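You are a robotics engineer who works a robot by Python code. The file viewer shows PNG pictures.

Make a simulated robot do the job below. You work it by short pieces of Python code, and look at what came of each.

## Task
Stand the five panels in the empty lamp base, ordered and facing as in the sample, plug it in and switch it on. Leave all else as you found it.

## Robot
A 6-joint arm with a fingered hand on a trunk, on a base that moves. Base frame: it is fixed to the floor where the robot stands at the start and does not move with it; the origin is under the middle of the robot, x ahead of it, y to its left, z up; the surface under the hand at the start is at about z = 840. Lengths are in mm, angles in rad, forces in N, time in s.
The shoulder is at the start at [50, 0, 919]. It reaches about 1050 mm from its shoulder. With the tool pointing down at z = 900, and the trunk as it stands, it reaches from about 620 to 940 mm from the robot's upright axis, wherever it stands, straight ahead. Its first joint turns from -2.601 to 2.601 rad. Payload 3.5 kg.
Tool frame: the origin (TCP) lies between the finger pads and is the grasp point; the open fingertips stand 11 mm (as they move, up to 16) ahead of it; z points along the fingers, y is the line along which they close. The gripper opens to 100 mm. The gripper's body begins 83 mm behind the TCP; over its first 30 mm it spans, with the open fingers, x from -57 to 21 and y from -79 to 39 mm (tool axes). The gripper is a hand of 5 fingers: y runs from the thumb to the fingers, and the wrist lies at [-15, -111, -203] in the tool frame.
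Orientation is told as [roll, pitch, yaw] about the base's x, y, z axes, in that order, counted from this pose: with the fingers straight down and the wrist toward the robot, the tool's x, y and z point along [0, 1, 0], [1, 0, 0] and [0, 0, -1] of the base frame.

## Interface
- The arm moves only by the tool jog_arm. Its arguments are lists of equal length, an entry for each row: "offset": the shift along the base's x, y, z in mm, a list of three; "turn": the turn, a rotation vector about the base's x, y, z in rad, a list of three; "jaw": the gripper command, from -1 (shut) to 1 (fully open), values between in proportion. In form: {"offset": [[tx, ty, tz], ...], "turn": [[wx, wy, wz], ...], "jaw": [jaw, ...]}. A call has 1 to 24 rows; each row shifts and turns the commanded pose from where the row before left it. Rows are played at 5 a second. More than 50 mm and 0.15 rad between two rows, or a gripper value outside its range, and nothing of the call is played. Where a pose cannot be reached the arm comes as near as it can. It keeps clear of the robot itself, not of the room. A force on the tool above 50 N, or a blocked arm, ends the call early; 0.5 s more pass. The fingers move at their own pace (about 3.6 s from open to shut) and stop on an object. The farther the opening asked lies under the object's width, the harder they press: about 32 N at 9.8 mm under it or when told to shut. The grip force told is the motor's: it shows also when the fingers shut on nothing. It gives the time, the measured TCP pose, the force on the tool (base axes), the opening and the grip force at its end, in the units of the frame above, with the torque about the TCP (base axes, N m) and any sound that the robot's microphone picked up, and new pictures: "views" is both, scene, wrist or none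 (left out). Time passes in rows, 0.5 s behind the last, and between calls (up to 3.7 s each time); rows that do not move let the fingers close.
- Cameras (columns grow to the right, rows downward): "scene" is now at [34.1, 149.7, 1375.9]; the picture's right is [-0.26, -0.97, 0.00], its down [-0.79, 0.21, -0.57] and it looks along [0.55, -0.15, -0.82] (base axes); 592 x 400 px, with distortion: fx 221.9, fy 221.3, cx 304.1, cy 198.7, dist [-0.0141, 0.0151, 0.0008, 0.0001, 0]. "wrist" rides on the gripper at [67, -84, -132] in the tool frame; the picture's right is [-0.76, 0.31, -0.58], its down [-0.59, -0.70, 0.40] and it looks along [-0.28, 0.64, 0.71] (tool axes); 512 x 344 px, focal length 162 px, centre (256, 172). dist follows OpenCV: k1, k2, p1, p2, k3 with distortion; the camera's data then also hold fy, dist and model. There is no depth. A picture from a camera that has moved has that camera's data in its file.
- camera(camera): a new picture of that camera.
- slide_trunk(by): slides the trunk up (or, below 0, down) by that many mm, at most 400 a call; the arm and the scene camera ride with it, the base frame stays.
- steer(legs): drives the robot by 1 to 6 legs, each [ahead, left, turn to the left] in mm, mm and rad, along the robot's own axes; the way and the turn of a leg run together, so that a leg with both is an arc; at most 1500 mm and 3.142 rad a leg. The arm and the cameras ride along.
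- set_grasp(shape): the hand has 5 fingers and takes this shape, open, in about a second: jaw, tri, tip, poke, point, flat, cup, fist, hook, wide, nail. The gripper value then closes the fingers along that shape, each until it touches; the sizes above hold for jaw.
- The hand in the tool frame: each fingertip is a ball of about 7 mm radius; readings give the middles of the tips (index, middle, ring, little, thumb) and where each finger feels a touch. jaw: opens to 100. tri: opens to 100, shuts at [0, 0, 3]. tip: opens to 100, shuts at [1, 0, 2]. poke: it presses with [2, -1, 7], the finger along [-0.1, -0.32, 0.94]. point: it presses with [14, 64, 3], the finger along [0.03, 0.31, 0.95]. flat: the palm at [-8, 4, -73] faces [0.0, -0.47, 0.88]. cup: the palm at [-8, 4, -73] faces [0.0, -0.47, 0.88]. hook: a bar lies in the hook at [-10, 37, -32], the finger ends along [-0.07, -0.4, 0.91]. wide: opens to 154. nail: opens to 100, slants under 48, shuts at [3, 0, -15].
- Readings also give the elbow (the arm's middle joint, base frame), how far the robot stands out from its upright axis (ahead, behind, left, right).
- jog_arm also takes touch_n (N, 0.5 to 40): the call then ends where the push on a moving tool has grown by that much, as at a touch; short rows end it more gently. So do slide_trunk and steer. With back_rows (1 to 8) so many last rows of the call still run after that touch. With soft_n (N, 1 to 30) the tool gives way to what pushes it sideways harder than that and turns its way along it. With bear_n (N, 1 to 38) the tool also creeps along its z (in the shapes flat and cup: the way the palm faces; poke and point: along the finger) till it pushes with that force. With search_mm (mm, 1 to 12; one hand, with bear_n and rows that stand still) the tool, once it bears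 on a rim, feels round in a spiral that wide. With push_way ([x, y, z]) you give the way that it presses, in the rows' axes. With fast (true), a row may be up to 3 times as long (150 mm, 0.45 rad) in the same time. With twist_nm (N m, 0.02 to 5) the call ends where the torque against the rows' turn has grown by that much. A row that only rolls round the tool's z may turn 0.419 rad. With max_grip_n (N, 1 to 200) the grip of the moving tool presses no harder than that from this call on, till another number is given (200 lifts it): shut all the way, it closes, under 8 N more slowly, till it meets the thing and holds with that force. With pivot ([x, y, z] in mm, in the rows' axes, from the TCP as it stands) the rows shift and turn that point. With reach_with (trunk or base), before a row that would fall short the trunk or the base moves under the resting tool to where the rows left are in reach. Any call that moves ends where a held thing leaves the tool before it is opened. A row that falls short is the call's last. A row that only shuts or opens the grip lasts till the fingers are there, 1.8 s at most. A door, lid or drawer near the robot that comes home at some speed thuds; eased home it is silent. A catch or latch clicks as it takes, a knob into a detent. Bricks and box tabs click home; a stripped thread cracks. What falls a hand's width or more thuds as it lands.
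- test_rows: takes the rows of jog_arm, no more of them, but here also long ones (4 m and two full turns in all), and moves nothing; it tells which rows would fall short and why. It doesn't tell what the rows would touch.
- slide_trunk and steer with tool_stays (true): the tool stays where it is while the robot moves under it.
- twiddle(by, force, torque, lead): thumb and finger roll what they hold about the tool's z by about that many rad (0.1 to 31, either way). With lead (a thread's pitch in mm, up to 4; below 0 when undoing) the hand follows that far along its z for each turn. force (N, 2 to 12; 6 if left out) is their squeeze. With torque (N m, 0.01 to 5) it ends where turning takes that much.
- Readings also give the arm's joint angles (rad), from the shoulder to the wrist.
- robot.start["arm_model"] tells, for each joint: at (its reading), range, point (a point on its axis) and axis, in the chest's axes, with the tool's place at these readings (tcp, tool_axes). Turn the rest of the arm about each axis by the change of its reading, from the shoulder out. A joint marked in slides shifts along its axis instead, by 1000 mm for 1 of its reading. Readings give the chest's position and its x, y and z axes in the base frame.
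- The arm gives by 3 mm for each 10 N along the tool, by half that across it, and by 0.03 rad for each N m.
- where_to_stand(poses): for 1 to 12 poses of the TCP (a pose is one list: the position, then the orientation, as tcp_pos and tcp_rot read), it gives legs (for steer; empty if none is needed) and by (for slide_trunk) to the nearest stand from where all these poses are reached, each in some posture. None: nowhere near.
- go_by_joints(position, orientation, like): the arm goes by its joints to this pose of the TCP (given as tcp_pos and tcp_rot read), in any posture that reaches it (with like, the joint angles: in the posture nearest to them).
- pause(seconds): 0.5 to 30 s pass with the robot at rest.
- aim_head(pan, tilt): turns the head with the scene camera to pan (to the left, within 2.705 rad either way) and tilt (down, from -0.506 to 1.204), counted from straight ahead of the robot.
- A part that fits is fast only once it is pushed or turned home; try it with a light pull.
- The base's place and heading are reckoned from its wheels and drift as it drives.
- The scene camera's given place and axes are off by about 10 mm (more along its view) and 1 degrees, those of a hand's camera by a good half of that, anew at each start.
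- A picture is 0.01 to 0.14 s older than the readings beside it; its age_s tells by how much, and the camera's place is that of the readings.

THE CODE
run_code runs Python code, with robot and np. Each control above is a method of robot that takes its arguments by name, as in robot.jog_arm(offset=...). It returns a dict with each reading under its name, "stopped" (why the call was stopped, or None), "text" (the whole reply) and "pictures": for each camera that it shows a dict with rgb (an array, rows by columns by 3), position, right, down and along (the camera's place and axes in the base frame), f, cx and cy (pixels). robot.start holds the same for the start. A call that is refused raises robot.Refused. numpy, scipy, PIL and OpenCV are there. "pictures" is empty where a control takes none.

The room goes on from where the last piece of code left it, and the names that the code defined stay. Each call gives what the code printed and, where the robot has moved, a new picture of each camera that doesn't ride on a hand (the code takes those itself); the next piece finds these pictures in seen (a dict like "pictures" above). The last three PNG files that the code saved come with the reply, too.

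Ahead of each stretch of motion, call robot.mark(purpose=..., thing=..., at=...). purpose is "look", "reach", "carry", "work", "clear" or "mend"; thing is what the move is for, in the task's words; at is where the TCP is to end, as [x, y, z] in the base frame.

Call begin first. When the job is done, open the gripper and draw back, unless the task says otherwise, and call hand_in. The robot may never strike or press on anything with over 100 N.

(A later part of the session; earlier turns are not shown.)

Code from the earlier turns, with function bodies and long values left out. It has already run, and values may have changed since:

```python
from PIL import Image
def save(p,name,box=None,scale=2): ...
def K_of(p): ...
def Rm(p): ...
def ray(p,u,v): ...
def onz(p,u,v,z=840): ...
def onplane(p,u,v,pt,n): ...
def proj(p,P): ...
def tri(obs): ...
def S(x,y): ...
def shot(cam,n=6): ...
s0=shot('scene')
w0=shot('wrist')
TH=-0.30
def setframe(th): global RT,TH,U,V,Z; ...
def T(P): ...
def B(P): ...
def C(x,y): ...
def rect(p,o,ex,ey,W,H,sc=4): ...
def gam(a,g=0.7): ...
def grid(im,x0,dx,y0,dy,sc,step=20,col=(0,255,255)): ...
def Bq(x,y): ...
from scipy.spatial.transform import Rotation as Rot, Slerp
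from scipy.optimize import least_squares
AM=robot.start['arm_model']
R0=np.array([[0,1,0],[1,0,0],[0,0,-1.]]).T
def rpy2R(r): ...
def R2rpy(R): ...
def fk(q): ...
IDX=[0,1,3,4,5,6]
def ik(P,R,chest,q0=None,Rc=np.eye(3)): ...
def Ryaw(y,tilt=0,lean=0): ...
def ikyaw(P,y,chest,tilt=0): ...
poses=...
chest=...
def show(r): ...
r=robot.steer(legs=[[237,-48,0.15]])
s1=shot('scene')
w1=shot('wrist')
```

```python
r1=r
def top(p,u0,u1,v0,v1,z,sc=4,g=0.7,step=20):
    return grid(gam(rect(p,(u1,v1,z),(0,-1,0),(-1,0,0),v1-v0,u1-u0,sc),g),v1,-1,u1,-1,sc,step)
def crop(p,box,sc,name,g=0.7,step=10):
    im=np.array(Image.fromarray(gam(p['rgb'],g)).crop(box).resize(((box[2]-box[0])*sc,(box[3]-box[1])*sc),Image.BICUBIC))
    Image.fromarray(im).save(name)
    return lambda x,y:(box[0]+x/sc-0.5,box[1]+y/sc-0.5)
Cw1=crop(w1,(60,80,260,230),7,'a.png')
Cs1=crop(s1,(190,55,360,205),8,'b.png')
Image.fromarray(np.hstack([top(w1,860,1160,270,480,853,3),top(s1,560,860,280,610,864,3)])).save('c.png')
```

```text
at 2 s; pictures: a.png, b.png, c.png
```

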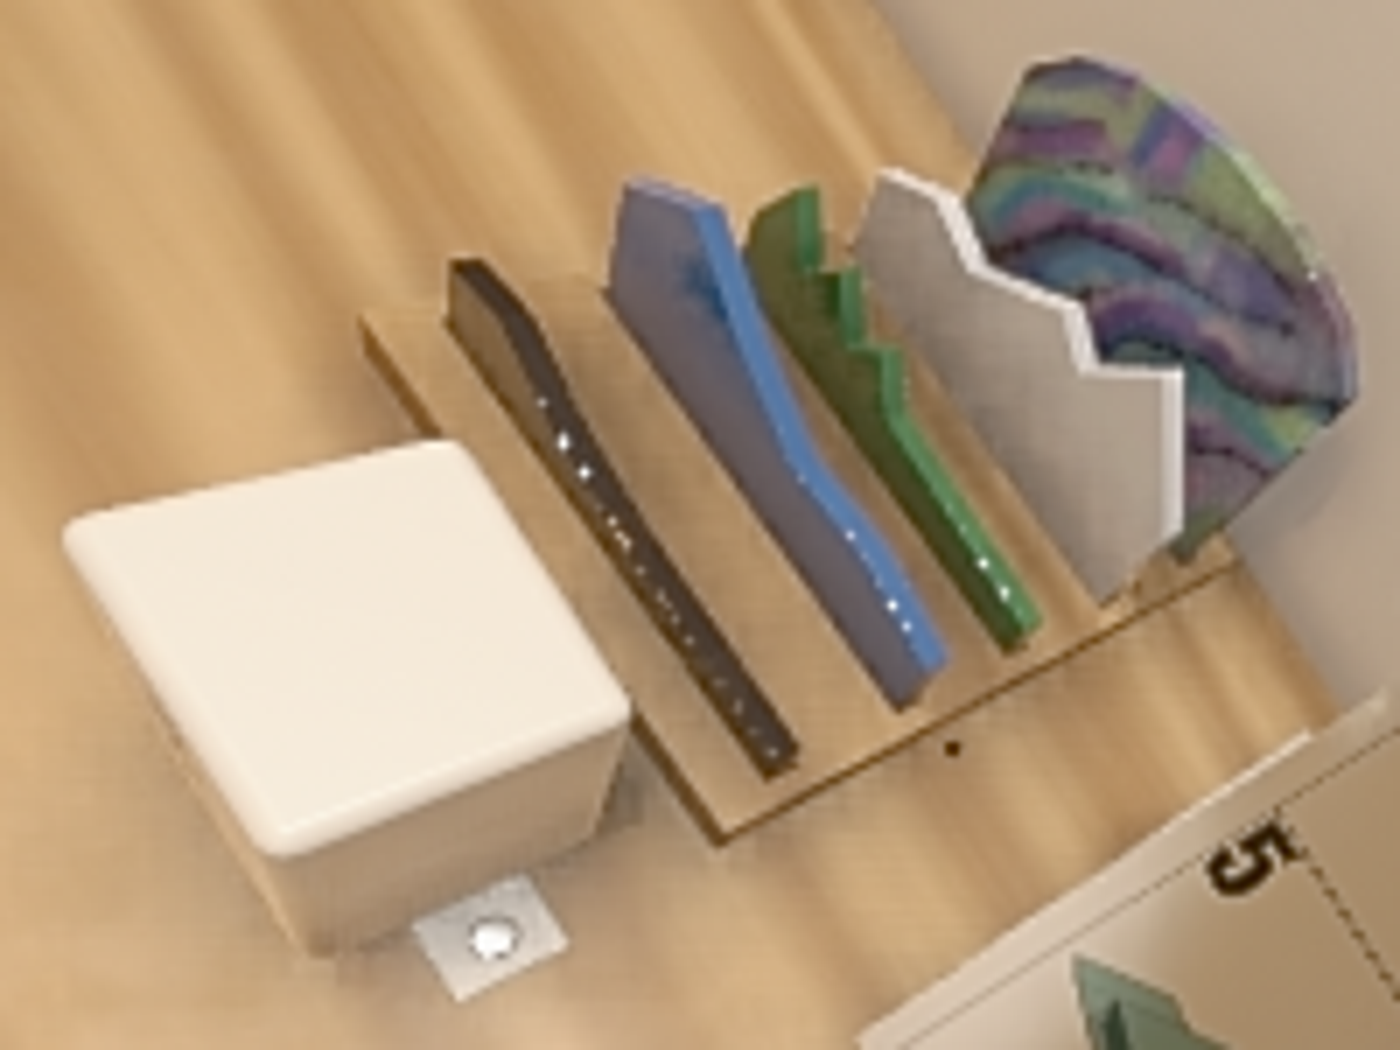

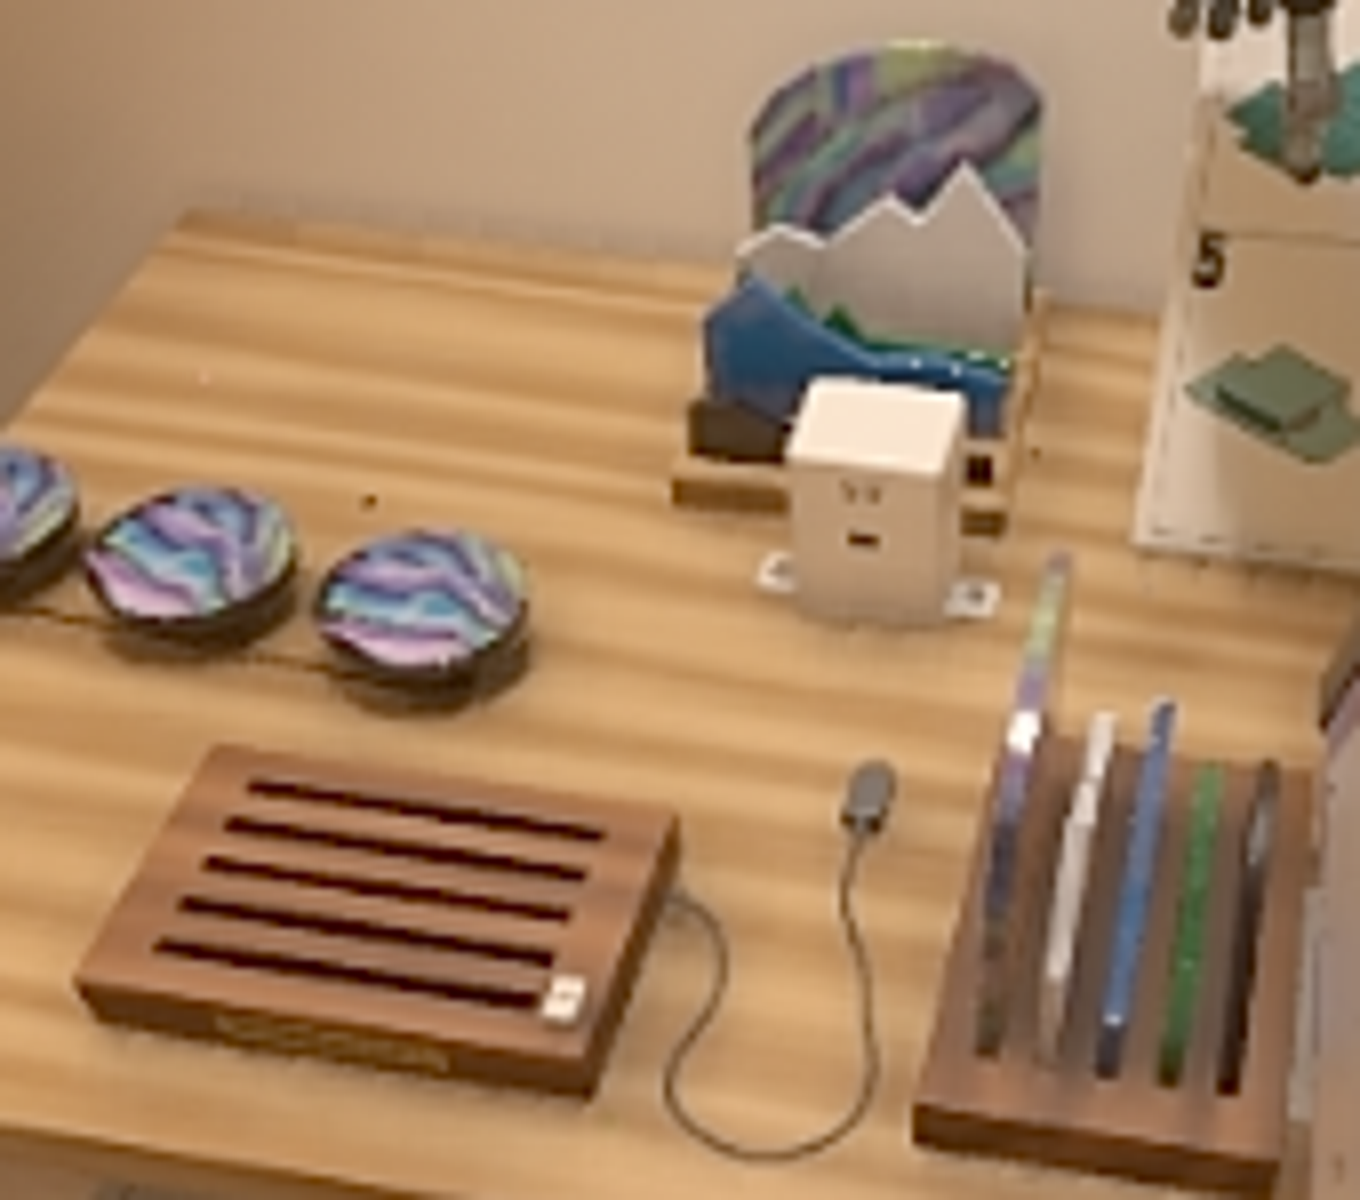

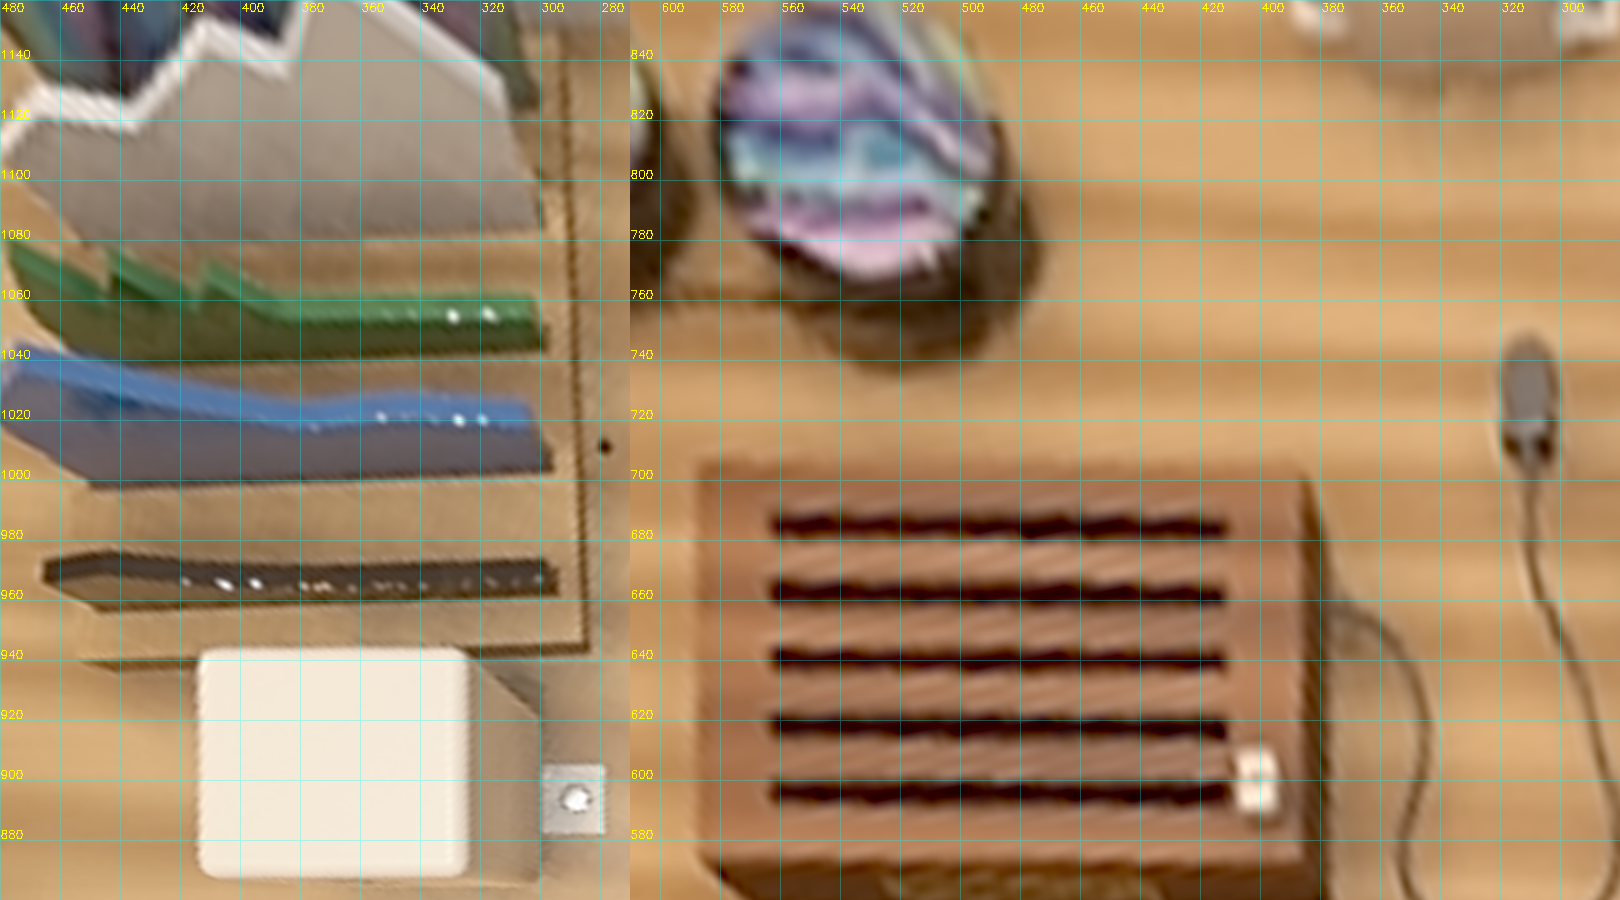

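```python
robot.mark(purpose='reach',thing='dark panel',at=list(B([962,395,960])))
r=robot.slide_trunk(by=280,tool_stays=True);show(r)
cur=dict(P=np.array(r['tcp_pos']),R=rpy2R(r['tcp_rot']),jaw=1.0)
s2=shot('scene');w2=shot('wrist');r2=r
print(r['text'])
```

```text
{'stopped': None, 'time_s': 6.6, 'tcp_pos': [980.5, -90.9, 1052.9], 'tcp_rot': [-0.001, 0.0, 0.144], 'wrist_force': [0.2, 0.3, 0.8], 'wrist_torque': [-0.01, -0.01, -0.02], 'finger_gap': 99.8, 'finger_force': 0.0, 'joint angles': [0.314, 1.67, 0.0, 0.115, 0.215, -1.058, -0.361], 'chest position': [241.2, -30.0, 1197.9], 'robot x, y, heading': [239.8, -30.2, 0.141]}
T [ 963.57   202.917 1052.9  ]
time_s: 6.6
tcp_pos: [980.5, -90.9, 1052.9]
tcp_rot: [-0.001, 0.0, 0.144]
wrist_force: [0.2, 0.3, 0.8]
wrist_torque: [-0.01, -0.01, -0.02]
finger_gap: 99.8
finger_force: 0.0
shape: jaw
fingertips: [[5.9, 54.0, -0.3], [-10.9, 57.2, 4.0], [-28.2, 56.6, 0.5], [-42.6, 53.2, -21.1], [0.3, -58.5, 3.6]]
joint angles: [0.314, 1.67, 0.0, 0.115, 0.215, -1.058, -0.361]
elbow: [775.2, -105.4, 1245.4]
trunk travel left (down, up): [-694.0, 16.0]
robot x, y, heading: [239.8, -30.2, 0.141]
stands out: [795.0, 351.0, 310.0, 310.0]
chest position: [241.2, -30.0, 1197.9]
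chest axes: [[0.9893, 0.1458, -0.0008], [-0.1458, 0.9893, -0.0002], [0.0008, 0.0004, 1.0]]
head pan, tilt: [-0.258, 0.962]
at 7 s; pictures: scene
```

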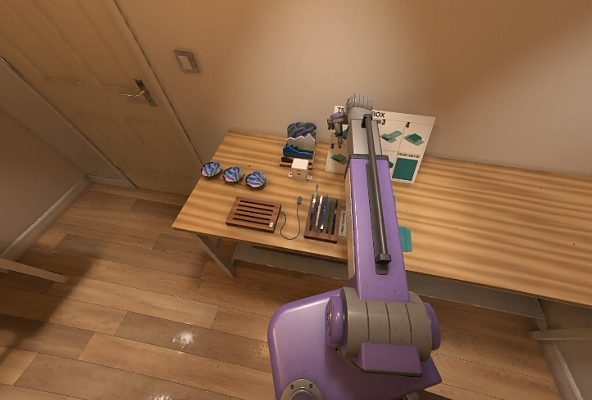

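```python
from scipy.ndimage import gaussian_filter1d
last=r; jawnow=1.0
def gap2jaw(g): return float(np.clip(g/50-1,-1,1))
def pose(r=None):
    r=r or last; return np.array(r['tcp_pos'],float),rpy2R(r['tcp_rot'])
def plan(wps,step=35,astep=0.13,nmin=1,smooth=0.06,ease=True,start=None):
    """wps: (P base, R or None, jaw or None)"""
    P,R=pose() if start is None else start[:2]
    Ps=[P];Rs=[R];Js=[jawnow if start is None else start[2]]
    for p,q,j in wps:
        Ps.append(np.array(p,float));Rs.append(Rs[-1] if q is None else q);Js.append(Js[-1] if j is None else j)
    Ps=np.array(Ps)
    d=[max(np.linalg.norm(Ps[i+1]-Ps[i])/step,Rot.from_matrix(Rs[i+1]@Rs[i].T).magnitude()/astep,abs(Js[i+1]-Js[i])/0.12,1e-3) for i in range(len(wps))]
    t=np.r_[0,np.cumsum(d)];L=t[-1]
    n=max(nmin,int(np.ceil(L+(1.2 if ease and L>1 else 0))))
    wgt=np.ones(n)
    if ease and n>=3: wgt[0]=.5;wgt[-1]=.4
    ts=np.r_[0,np.cumsum(wgt)]/wgt.sum()*L;ts=np.clip(ts,0,L)
    tt=np.linspace(0,L,400);PP=np.array([np.interp(tt,t,Ps[:,k]) for k in range(3)]).T
    if len(wps)>1 and smooth:
        ext=np.vstack([2*PP[0]-PP[:0:-1],PP,2*PP[-1]-PP[-2::-1]]);PP=gaussian_filter1d(ext,min(400*0.35/L,40),axis=0)[399:799]
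    Pn=np.array([np.interp(ts,tt,PP[:,k]) for k in range(3)]).T
    Rn=Slerp(t,Rot.from_matrix(np.array(Rs)))(ts);Jn=np.interp(ts,t,Js)
    return dict(offset=np.diff(Pn,axis=0).tolist(),turn=[(Rn[i+1]*Rn[i].inv()).as_rotvec().tolist() for i in range(n)],jaw=[float(x) for x in Jn[1:]])
def play(rows,quiet=False,**kw):
    global last,jawnow
    n=len(rows['jaw']);k=int(np.ceil(n/24));m=int(np.ceil(n/k))
    for i in range(0,n,m):
        part={a:b[i:i+m] for a,b in rows.items()}
        last=robot.jog_arm(**part,**kw);jawnow=part['jaw'][-1]
        if last['stopped']: break
    if not quiet: show(last)
    return last
def go(wps,step=35,astep=0.13,nmin=1,**kw): return play(plan(wps,step,astep,nmin),**kw)
def still(j,n=1,**kw): return play(dict(offset=[[0,0,0]]*n,turn=[[0,0,0]]*n,jaw=[j]*n),**kw)
def wshot(n=6):
    p=shot('wrist',n);p['r']=last;return p
YR=TH+0.036
rows=plan([(B([962,330,1025]),None,gap2jaw(55)),(B([962,395,965]),Ryaw(YR),gap2jaw(20))])
print(len(rows['jaw']),robot.test_rows(**rows)['text'])
play(rows);print(last['fingertips'])
w3=wshot();s3=shot('scene')
save(dict(rgb=gam(w3['rgb'])),'b.png',None,2.5)
```

```text
15 every row is in reach
fingertips at the last pose, as now bent (base frame): [[1090.0, 84.0, 967.0], [1088.0, 67.0, 963.0], [1083.0, 51.0, 967.0], [1076.0, 37.0, 988.0], [979.0, 108.0, 964.0]]
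{'stopped': None, 'time_s': 10.8, 'tcp_pos': [1035.0, 90.5, 966.6], 'tcp_rot': [-0.002, -0.001, -0.261], 'wrist_force': [-0.2, -0.1, 0.6], 'wrist_torque': [0.06, 0.0, 0.0], 'finger_gap': 19.4, 'finger_force': 0.1, 'joint angles': [-0.052, 1.529, 0.0, 0.168, -0.332, -0.962, 0.571], 'chest position': [239.9, -29.9, 1197.8], 'robot x, y, heading': [239.8, -30.2, 0.141]}
T [962.029 392.321 966.6  ]
joints allow a turn about the tool's z of [1.745, -2.269]
[[5.7, 16.4, 4.0], [-10.3, 17.7, 4.4], [-26.8, 18.1, 1.2], [-42.8, 19.0, -10.9], [0.0, -18.2, 1.9]]
at 11 s; pictures: scene, b.png
```

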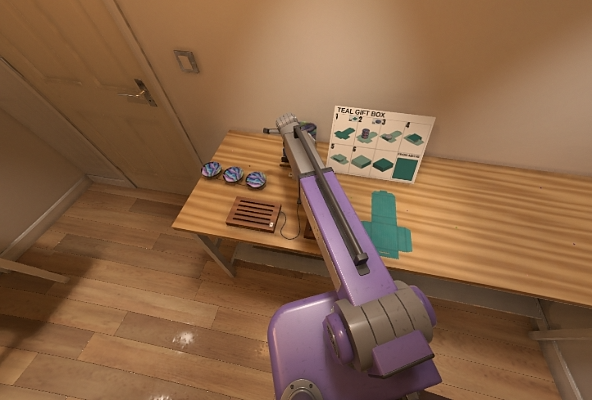

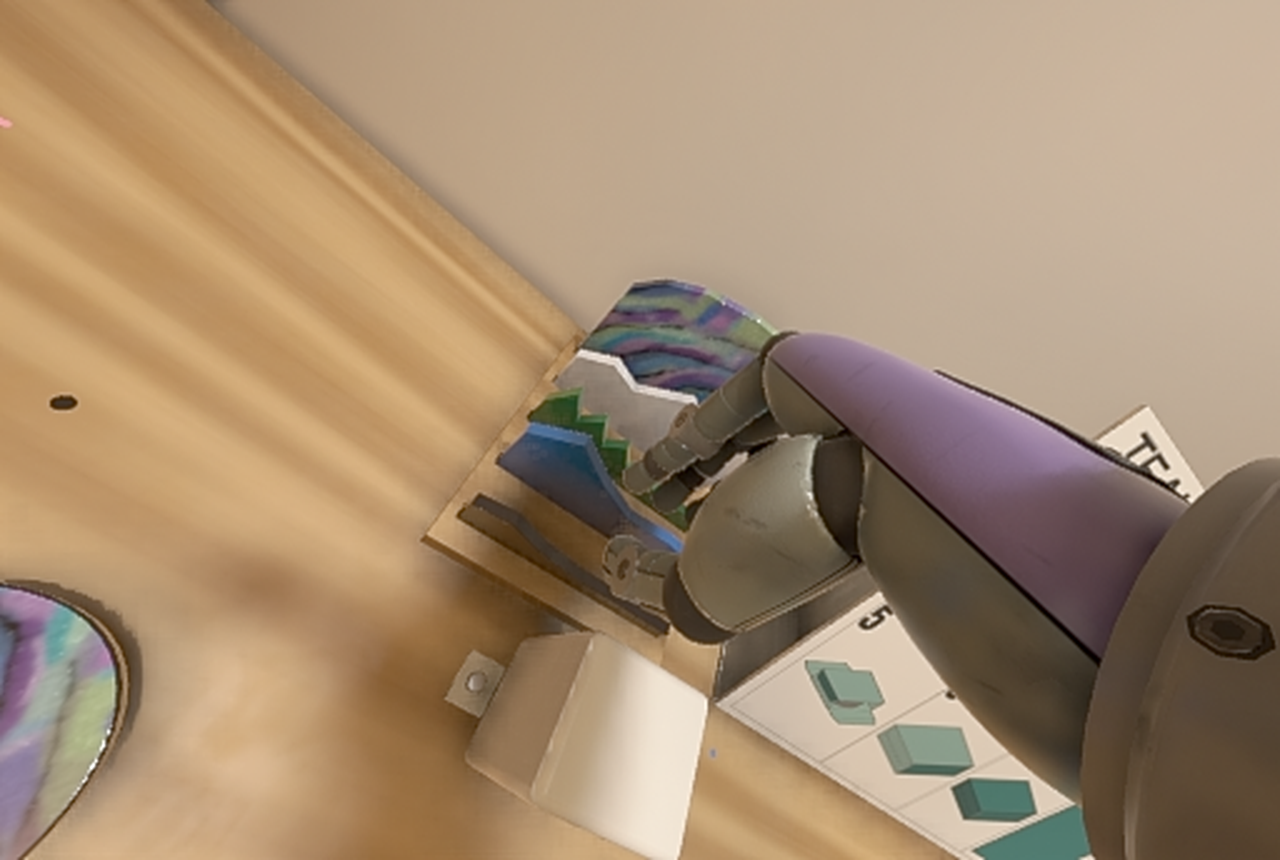

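```python
c=robot.camera(camera='wrist');print(c['text'])
def cam_in_tool(p):
    P,R=pose(p['r']); return R.T@(np.array(p['position'])-P), Rm(p)@R
w1['r']=r1;w2['r']=r2;w0['r']=robot.start
for p in (w0,w1,w2,w3): print(cam_in_tool(p))
Cw3=crop(w3,(160,100,320,270),7,'a.png',0.6)
Cw3b=crop(w3,(160,230,320,344),7,'b.png',0.6)
def blob(p,u,v,rad=4,sign=-1):
    g=np.asarray(p['rgb'],float).mean(2);x0,y0=int(round(u)),int(round(v))
    a=g[y0-rad:y0+rad+1,x0-rad:x0+rad+1];bg=np.median(np.r_[a[0],a[-1],a[:,0],a[:,-1]]);d=sign*(a-bg);d=np.clip(d-0.2*d.max(),0,None)
    ys,xs=np.mgrid[-rad:rad+1,-rad:rad+1];return (x0+(d*xs).sum()/d.sum(),y0+(d*ys).sum()/d.sum())
print(tri([(w1,*blob(w1,49,64,6)),(w3,*blob(w3,25,160.5,9))]))
P,R=pose();tips=P+np.array(last['fingertips'])@R.T;print((proj(w3,tips)+.5-[160,100])*7)
```

```text
taken
(array([  68.283,  -83.132, -131.2  ]), array([[-0.757,  0.305, -0.577],
       [-0.588, -0.704,  0.398],
       [-0.285,  0.641,  0.713]]))
(array([  66.049,  -85.954, -132.394]), array([[-0.757,  0.307, -0.577],
       [-0.589, -0.702,  0.4  ],
       [-0.282,  0.643,  0.712]]))
(array([  65.51 ,  -84.05 , -131.366]), array([[-0.758,  0.308, -0.575],
       [-0.588, -0.703,  0.4  ],
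       [-0.281,  0.641,  0.714]]))
(array([  67.451,  -85.441, -130.521]), array([[-0.757,  0.307, -0.576],
       [-0.589, -0.704,  0.398],
       [-0.283,  0.641,  0.714]]))
(array([1048.644,  304.375,  839.435]), [0.2128015562244726, 0.37425371038467725])
[[678.865 623.566]
 [754.378 673.314]
 [841.017 720.445]
 [963.967 749.044]
 [642.387 834.453]]
at 11 s; pictures: a.png, b.png
```

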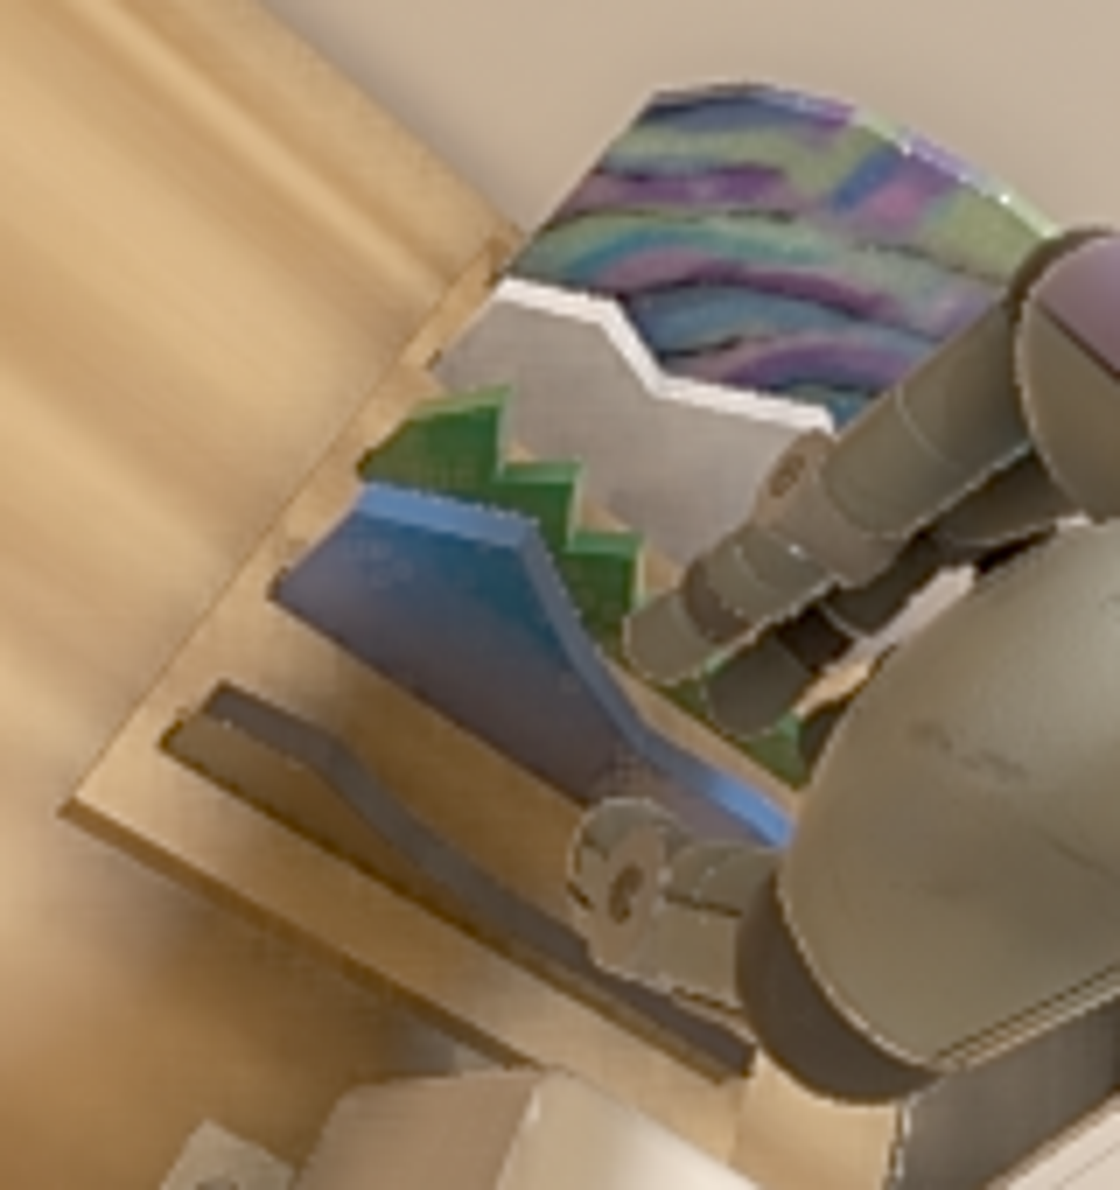

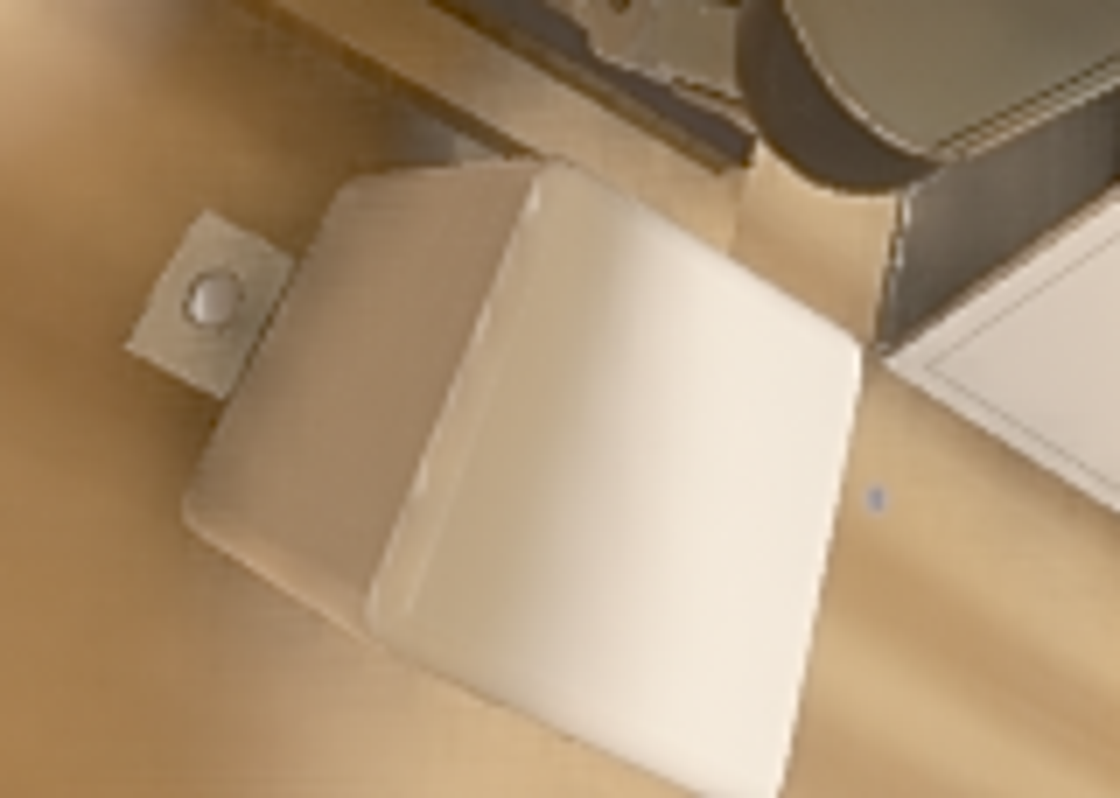

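```python
MC=np.array([67,-84.3,-131.7]);MR=np.mean([cam_in_tool(p)[1] for p in (w0,w1,w2,w3)],0);u_,_,vt=np.linalg.svd(MR);MR=u_@vt
def fused(p):
    P,R=pose(p['r']);u_,_,vt=np.linalg.svd(Rm(p));R2=(u_@vt).T@MR
    Rf=Rot.from_matrix([R,R2]).mean().as_matrix();P2=np.array(p['position'])-Rf@MC
    return (P+P2)/2,Rf
mount=np.zeros(6)
def wcam(p,m=None,d=None):
    m=mount if m is None else m;d=p.get('d',np.zeros(6)) if d is None else d
    if 'fz' not in p: p['fz']=fused(p)
    P,R=p['fz'];P=P+d[:3];R=Rot.from_rotvec(d[3:]).as_matrix()@R
    M=Rot.from_rotvec(m[3:]).as_matrix()@MR@R.T
    q=dict(p);q.update(position=P+R@(MC+m[:3]),right=M[0],down=M[1],along=M[2],P=P,R=R);return q
def fproj(c,X):
    Q=(np.atleast_2d(X)-c['position'])@Rm(c).T;return Q[:,:2]/Q[:,2:]*c['f']+[c['cx'],c['cy']]
IM={'w1':w1,'w3':w3}
OBS={}
def add(n,im,uv,s=0.5): OBS.setdefault(n,{})[im]=(np.array(uv,float),s)
for n,a,b in [('rack_fl',(361,316),(74,797)),('k_lb',(446,321),(163,744)),('k_lt',(451,261),(202,712)),('k_rb',(768,780),(718,1083)),('b_lb',(606,295),(272,597)),('b_lt',(626,186),(355,508)),('b_pk',(697,209),(522,546)),('g_t1',(797,190),(501,402)),('g_t2',(838,274),(573,481)),('g_t3',(877,351),(636,554)),('w_lt',(877,177),(495,297)),('w_p1',(935,203),(603,322)),('w_v1',(968,272),(655,398)),('a_lt',(1026,70),(648,96))]:
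    add(n,'w1',Cw1(*a));add(n,'w3',Cw3(*b))
add('card','w1',Cw1(860,1040));add('card','w3',Cw3b(886,362))
add('T_speck','w1',blob(w1,49,64,6),.25);add('T_speck','w3',blob(w3,25,160.5,9),.25)
add('T_blue','w1',(428.5/2.5-.5,607.5/2.5-.5));add('T_blue','w3',Cw3b(876,498))
add('sock_bl','w1',Cw1(450,441),1.5);add('sock_bl','w3',Cw3b(548,162),1.5)
add('sock_br','w1',Cw1(630,715),1.5);add('sock_br','w3',Cw3b(862,350),1.5)
add('sock_fl','w1',Cw1(64,530),1.5);add('sock_fl','w3',Cw3b(368,625),1.5)
TIPS=[('w3',np.array([5.7,16.4,4.0]),Cw3(668,642)),('w3',np.array([-10.3,17.7,4.4]),Cw3(747,693))]
EXTRA=[lambda X:[(X['k_lb'][2]-X['k_rb'][2])/.7,(X['k_lb'][2]-X['b_lb'][2])/.7,(X['k_lb'][2]-X['rack_fl'][2])/.7,(X['T_speck'][2]-X['T_blue'][2])/1]]
def BA(verbose=True):
    global mount,PT
    ims=list(IM);names=[n for n in OBS if len(OBS[n])>1]
    X0=[tri([(wcam(IM[i]),*o[0]) for i,o in OBS[n].items()])[0] for n in names]
    x0=np.r_[mount,np.zeros(6*len(ims)),np.ravel(X0)]
    def f(x):
        m=x[:6];D=x[6:6+6*len(ims)].reshape(-1,6);X=dict(zip(names,x[6+6*len(ims):].reshape(-1,3)))
        cs={i:wcam(IM[i],m,d) for i,d in zip(ims,D)}
        res=[m[:3]/3.5,m[3:]/.007,(D[:,:3]/.5).ravel(),(D[:,3:]/.001).ravel()]
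        for n in names:
            for i,(uv,s) in OBS[n].items(): res.append((fproj(cs[i],X[n])[0]-uv)/s)
        for i,t,uv in TIPS: res.append((fproj(cs[i],cs[i]['P']+cs[i]['R']@t)[0]-uv)/1.0)
        for e in EXTRA: res.append(np.array(e(X)))
        return np.concatenate(res)
    r=least_squares(f,x0,x_scale='jac',loss='soft_l1',f_scale=2);x=r.x;mount=x[:6]
    for i,d in zip(ims,x[6:6+6*len(ims)].reshape(-1,6)): IM[i]['d']=d
    PT=dict(zip(names,x[6+6*len(ims):].reshape(-1,3)))
    sd=np.sqrt(np.diag(np.linalg.inv(r.jac.T@r.jac)))
    print('mount',mount[:3],mount[3:]*1000,'sd',sd[:3],sd[3:6]*1000,'cost',2*r.cost,len(r.fun)-len(x))
    if verbose:
        for n,s_ in zip(names,sd[6+6*len(ims):].reshape(-1,3)): print(n,T(PT[n]).round(1),s_.round(1),[round(float(np.linalg.norm(fproj(wcam(IM[i]),PT[n])[0]-o[0])),1) for i,o in OBS[n].items()])
BA()
zt=PT['k_lb'][2]
for n,q in dict(k=(768,780),b=(897,714),g=(1012,653),w=(1099,607),a=(1182,566),fr=(722,836)).items(): print(n,T(onz(wcam(w1),*Cw1(*q),zt)))
```

```text
mount [0.634 1.947 0.663] [-0.866 -2.367  0.196] sd [1.626 2.204 2.617] [5.188 4.556 4.106] cost 11.456251121565433 28
rack_fl [941.4 451.8 857.2] [1.7 2.  2.3] [0.3, 0.2]
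k_lb [958.  445.3 857.4] [1.6 1.9 2.3] [0.4, 0.3]
k_lt [957.9 444.4 884.2] [1.7 1.9 2.6] [0.3, 0.2]
k_rb [963.1 295.2 857.3] [1.8 1.7 2.3] [0.2, 0.2]
b_lb [997.9 446.  857.5] [1.7 1.9 2.4] [0.2, 0.1]
b_lt [998.8 445.9 905. ] [1.7 1.8 2.6] [0.1, 0.1]
b_pk [999.3 419.2 928.3] [1.6 1.7 2.5] [0.1, 0.1]
g_t1 [1038.8  435.4  910.4] [1.8 1.7 2.7] [0.1, 0.0]
g_t2 [1039.4  411.3  904. ] [1.8 1.7 2.7] [0.3, 0.2]
g_t3 [1039.4  388.1  898.3] [1.8 1.6 2.7] [0.1, 0.0]
w_lt [1077.3  449.3  894.7] [2.1 1.8 2.9] [0.3, 0.2]
w_p1 [1079.   426.4  910.1] [2.  1.7 2.8] [0.3, 0.2]
w_v1 [1078.2  404.2  904. ] [2.  1.7 2.8] [0.3, 0.2]
a_lt [1119.5  451.7  937.4] [2.5 1.8 3. ] [0.9, 0.6]
card [950.9 222.4 845.3] [2.  1.8 2.7] [0.0, 0.0]
T_speck [914.6 599.9 840.6] [1.8 2.8 2.6] [0.1, 0.1]
T_blue [924.4 212.7 840.4] [2.1 1.9 2.5] [0.2, 0.2]
sock_bl [925.2 372.7 926.7] [2.  2.2 3.5] [0.3, 0.2]
sock_br [926.  305.  927.6] [2.1 2.3 3.4] [0.1, 0.1]
sock_fl [869.2 371.8 926.8] [2.  2.1 3.1] [0.1, 0.1]
k [963.226 294.877 857.425]
b [1002.932  296.202  857.425]
g [1045.367  298.242  857.425]
w [1082.817  299.998  857.425]
a [1123.206  300.941  857.425]
fr [946.474 286.728 857.425]
at 11 s; pictures: none, as the robot has not moved
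```

```python
def toolrect(p,x,sc=5):
    c=wcam(p);P,R=c['P'],c['R']
    return grid(gam(rect(c,T(P+R@[x,-80,-110]),T(R[:,1]),T(R[:,2]),150,130,sc),.6),-80,1,-110,1,sc,10)
Image.fromarray(np.hstack([toolrect(w3,7),toolrect(w3,0)])).save('a.png')
SL=-0.034
def rackface(p,u_at372,sc=4,z1=950,H=100):
    return grid(gam(rect(wcam(p),(u_at372+SL*(460-372),460,z1),(-SL,-1,0),(0,0,-1),180,H,sc),.6),460,-1,z1,-1,sc,10)
Image.fromarray(np.vstack([np.hstack([rackface(p,u) for p in (w1,w3)]) for u in (960.5,1000.5,1041)])).save('b.png')
for a,b in [((202,712),(224,681))]:
    print(T(onz(wcam(w3),*Cw3(*a),884.2)),T(onz(wcam(w3),*Cw3(*b),884.2)))
print(T(onz(wcam(w3),*Cw3(522,546),928.3)),T(onz(wcam(w3),*Cw3(537,522),928.3)))
save(dict(rgb=gam(s1['rgb'],.6)),'c.png',(325,0,385,80),10)
```

```text
[957.679 444.339 884.2  ] [964.779 444.573 884.2  ]
[999.217 419.154 928.3  ] [1005.75   419.065  928.3  ]
at 11 s; pictures: a.png, b.png, c.png
```

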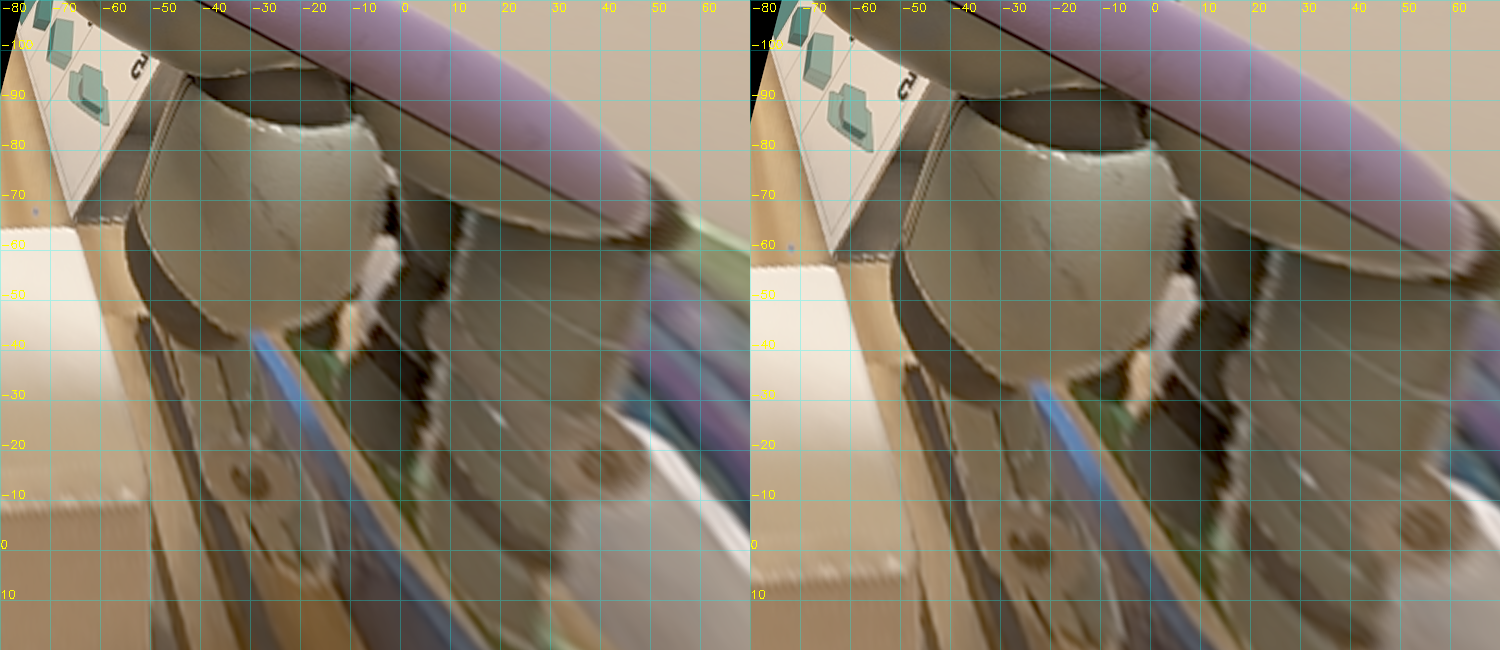

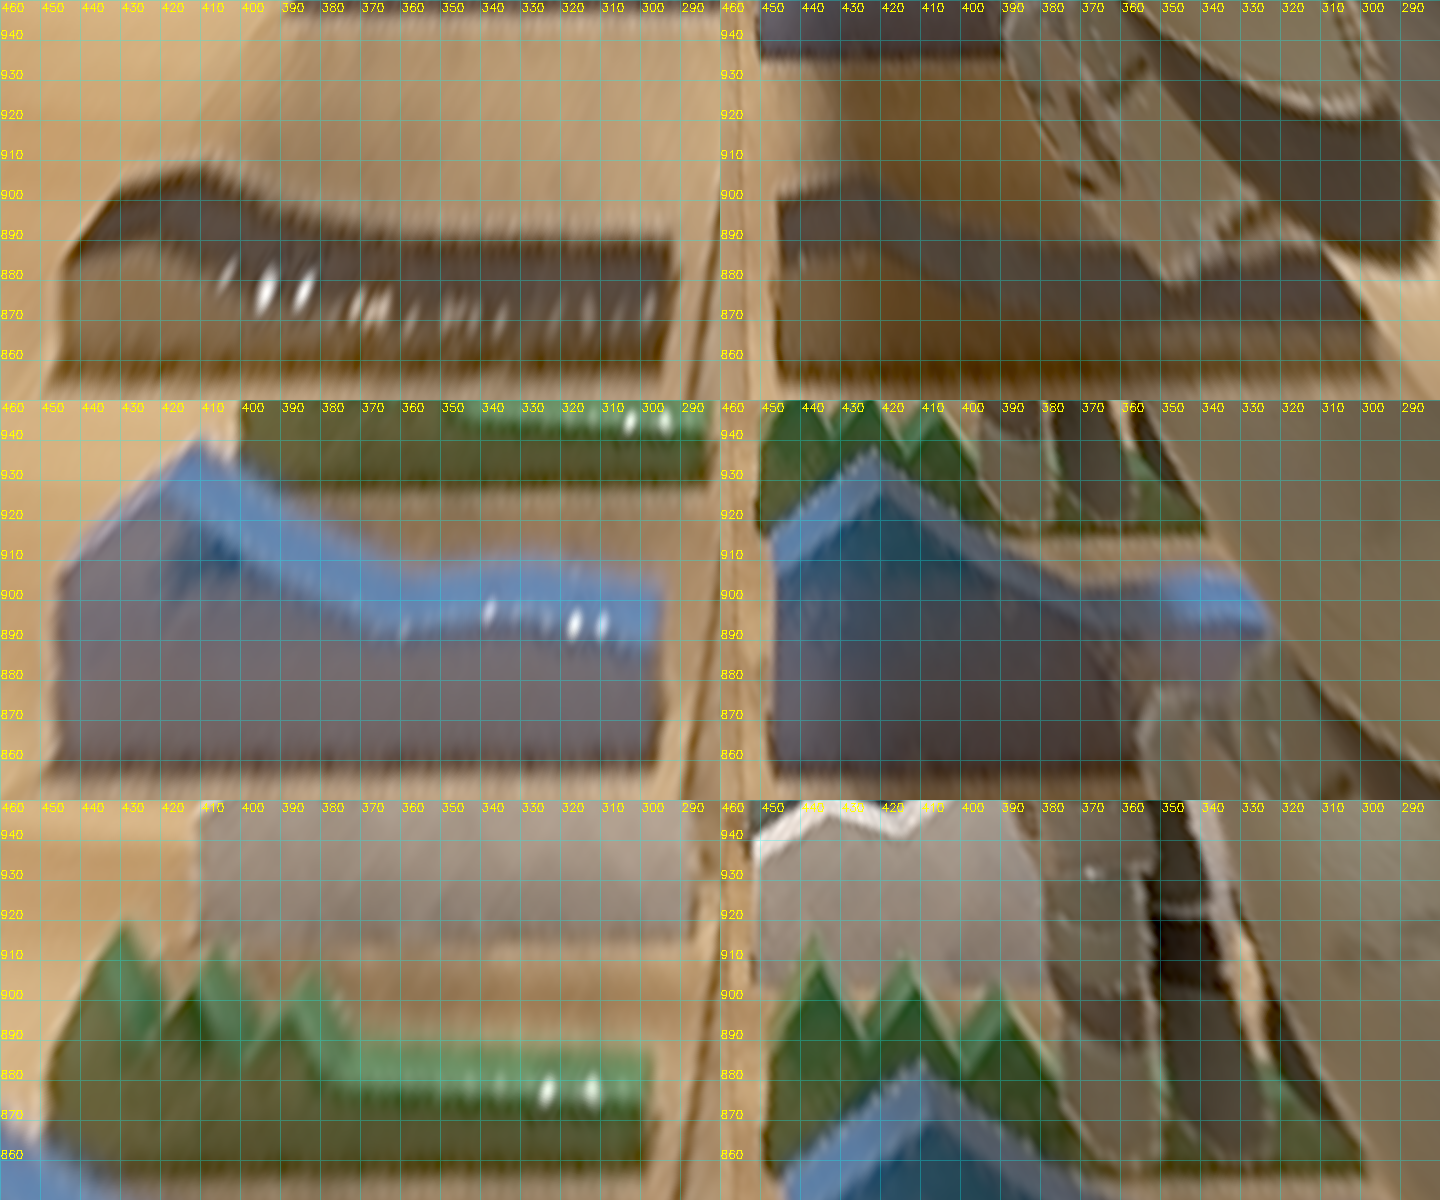

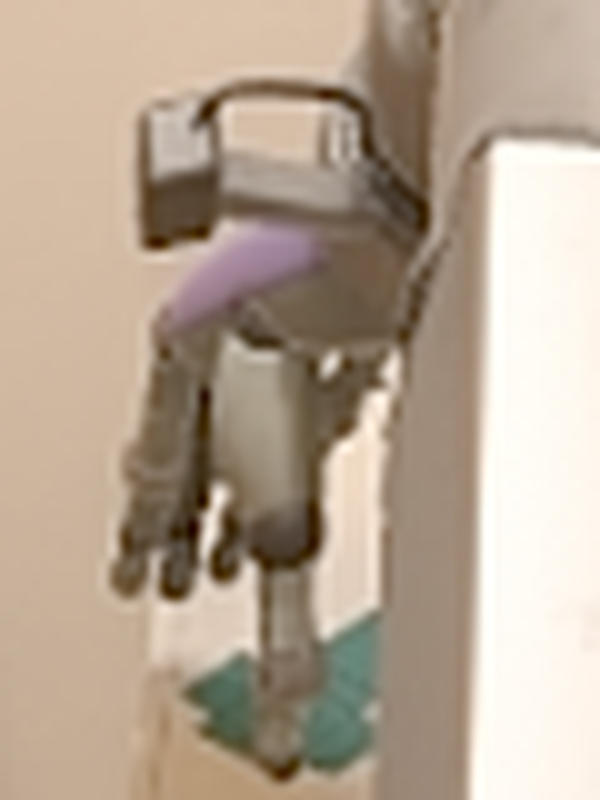

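```python
cmd=[B([961.8,393.2,965.4]),Ryaw(YR+0.001)]
def play(rows,quiet=False,**kw):
    global last,jawnow
    n=len(rows['jaw']);k=int(np.ceil(n/24));m=int(np.ceil(n/k))
    for i in range(0,n,m):
        part={a:b[i:i+m] for a,b in rows.items()}
        last=robot.jog_arm(**part,**kw);jawnow=part['jaw'][-1]
        for o,t in zip(part['offset'],part['turn']):
            cmd[0]=cmd[0]+o;cmd[1]=Rot.from_rotvec(t).as_matrix()@cmd[1]
        if last['stopped'] or any(a in kw for a in ('bear_n','soft_n','pivot')):
            cmd[0],cmd[1]=pose()
            if last['stopped']: break
    if not quiet:
        show(last);print('cmd',T(cmd[0]),'meas-cmd',T(pose()[0]-cmd[0]),Rot.from_matrix(pose()[1]@cmd[1].T).as_rotvec(),'tips',last['fingertips'])
    return last
def mk(wps,step=35,astep=0.13,nmin=1,ease=True): return plan(wps,step,astep,nmin,ease=ease,start=(cmd[0],cmd[1],jawnow))
def go(wps,step=35,astep=0.13,nmin=1,ease=True,**kw): return play(mk(wps,step,astep,nmin,ease),**kw)
robot.mark(purpose='reach',thing='dark panel',at=list(B([962.8,407,872.5])))
go([(B([962.5,407,935]),None,None),(B([962.5,407,902]),None,None)],step=20)
w4=wshot()
Cw4=crop(w4,(130,110,330,290),6,'a.png',0.6)
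```

```text
{'stopped': None, 'time_s': 12.3, 'tcp_pos': [1040.2, 105.2, 902.4], 'tcp_rot': [-0.002, -0.001, -0.261], 'wrist_force': [-0.2, 0.1, -0.6], 'wrist_torque': [-0.05, 0.02, 0.02], 'finger_gap': 19.4, 'finger_force': 0.1, 'joint angles': [-0.073, 1.435, 0.0, 0.182, -0.37, -0.88, 0.635], 'chest position': [239.9, -29.8, 1197.8], 'robot x, y, heading': [239.8, -30.2, 0.141]}
T [962.652 407.902 902.4  ]
joints allow a turn about the tool's z of [1.571, -2.269]
cmd [962.5 407.  902. ] meas-cmd [0.152 0.902 0.4  ] [-0.002 -0.     0.002] tips [[5.7, 16.4, 4.0], [-10.3, 17.7, 4.4], [-26.8, 18.1, 1.2], [-42.8, 19.0, -10.9], [0.0, -18.2, 1.9]]
at 12 s; pictures: scene, a.png
```

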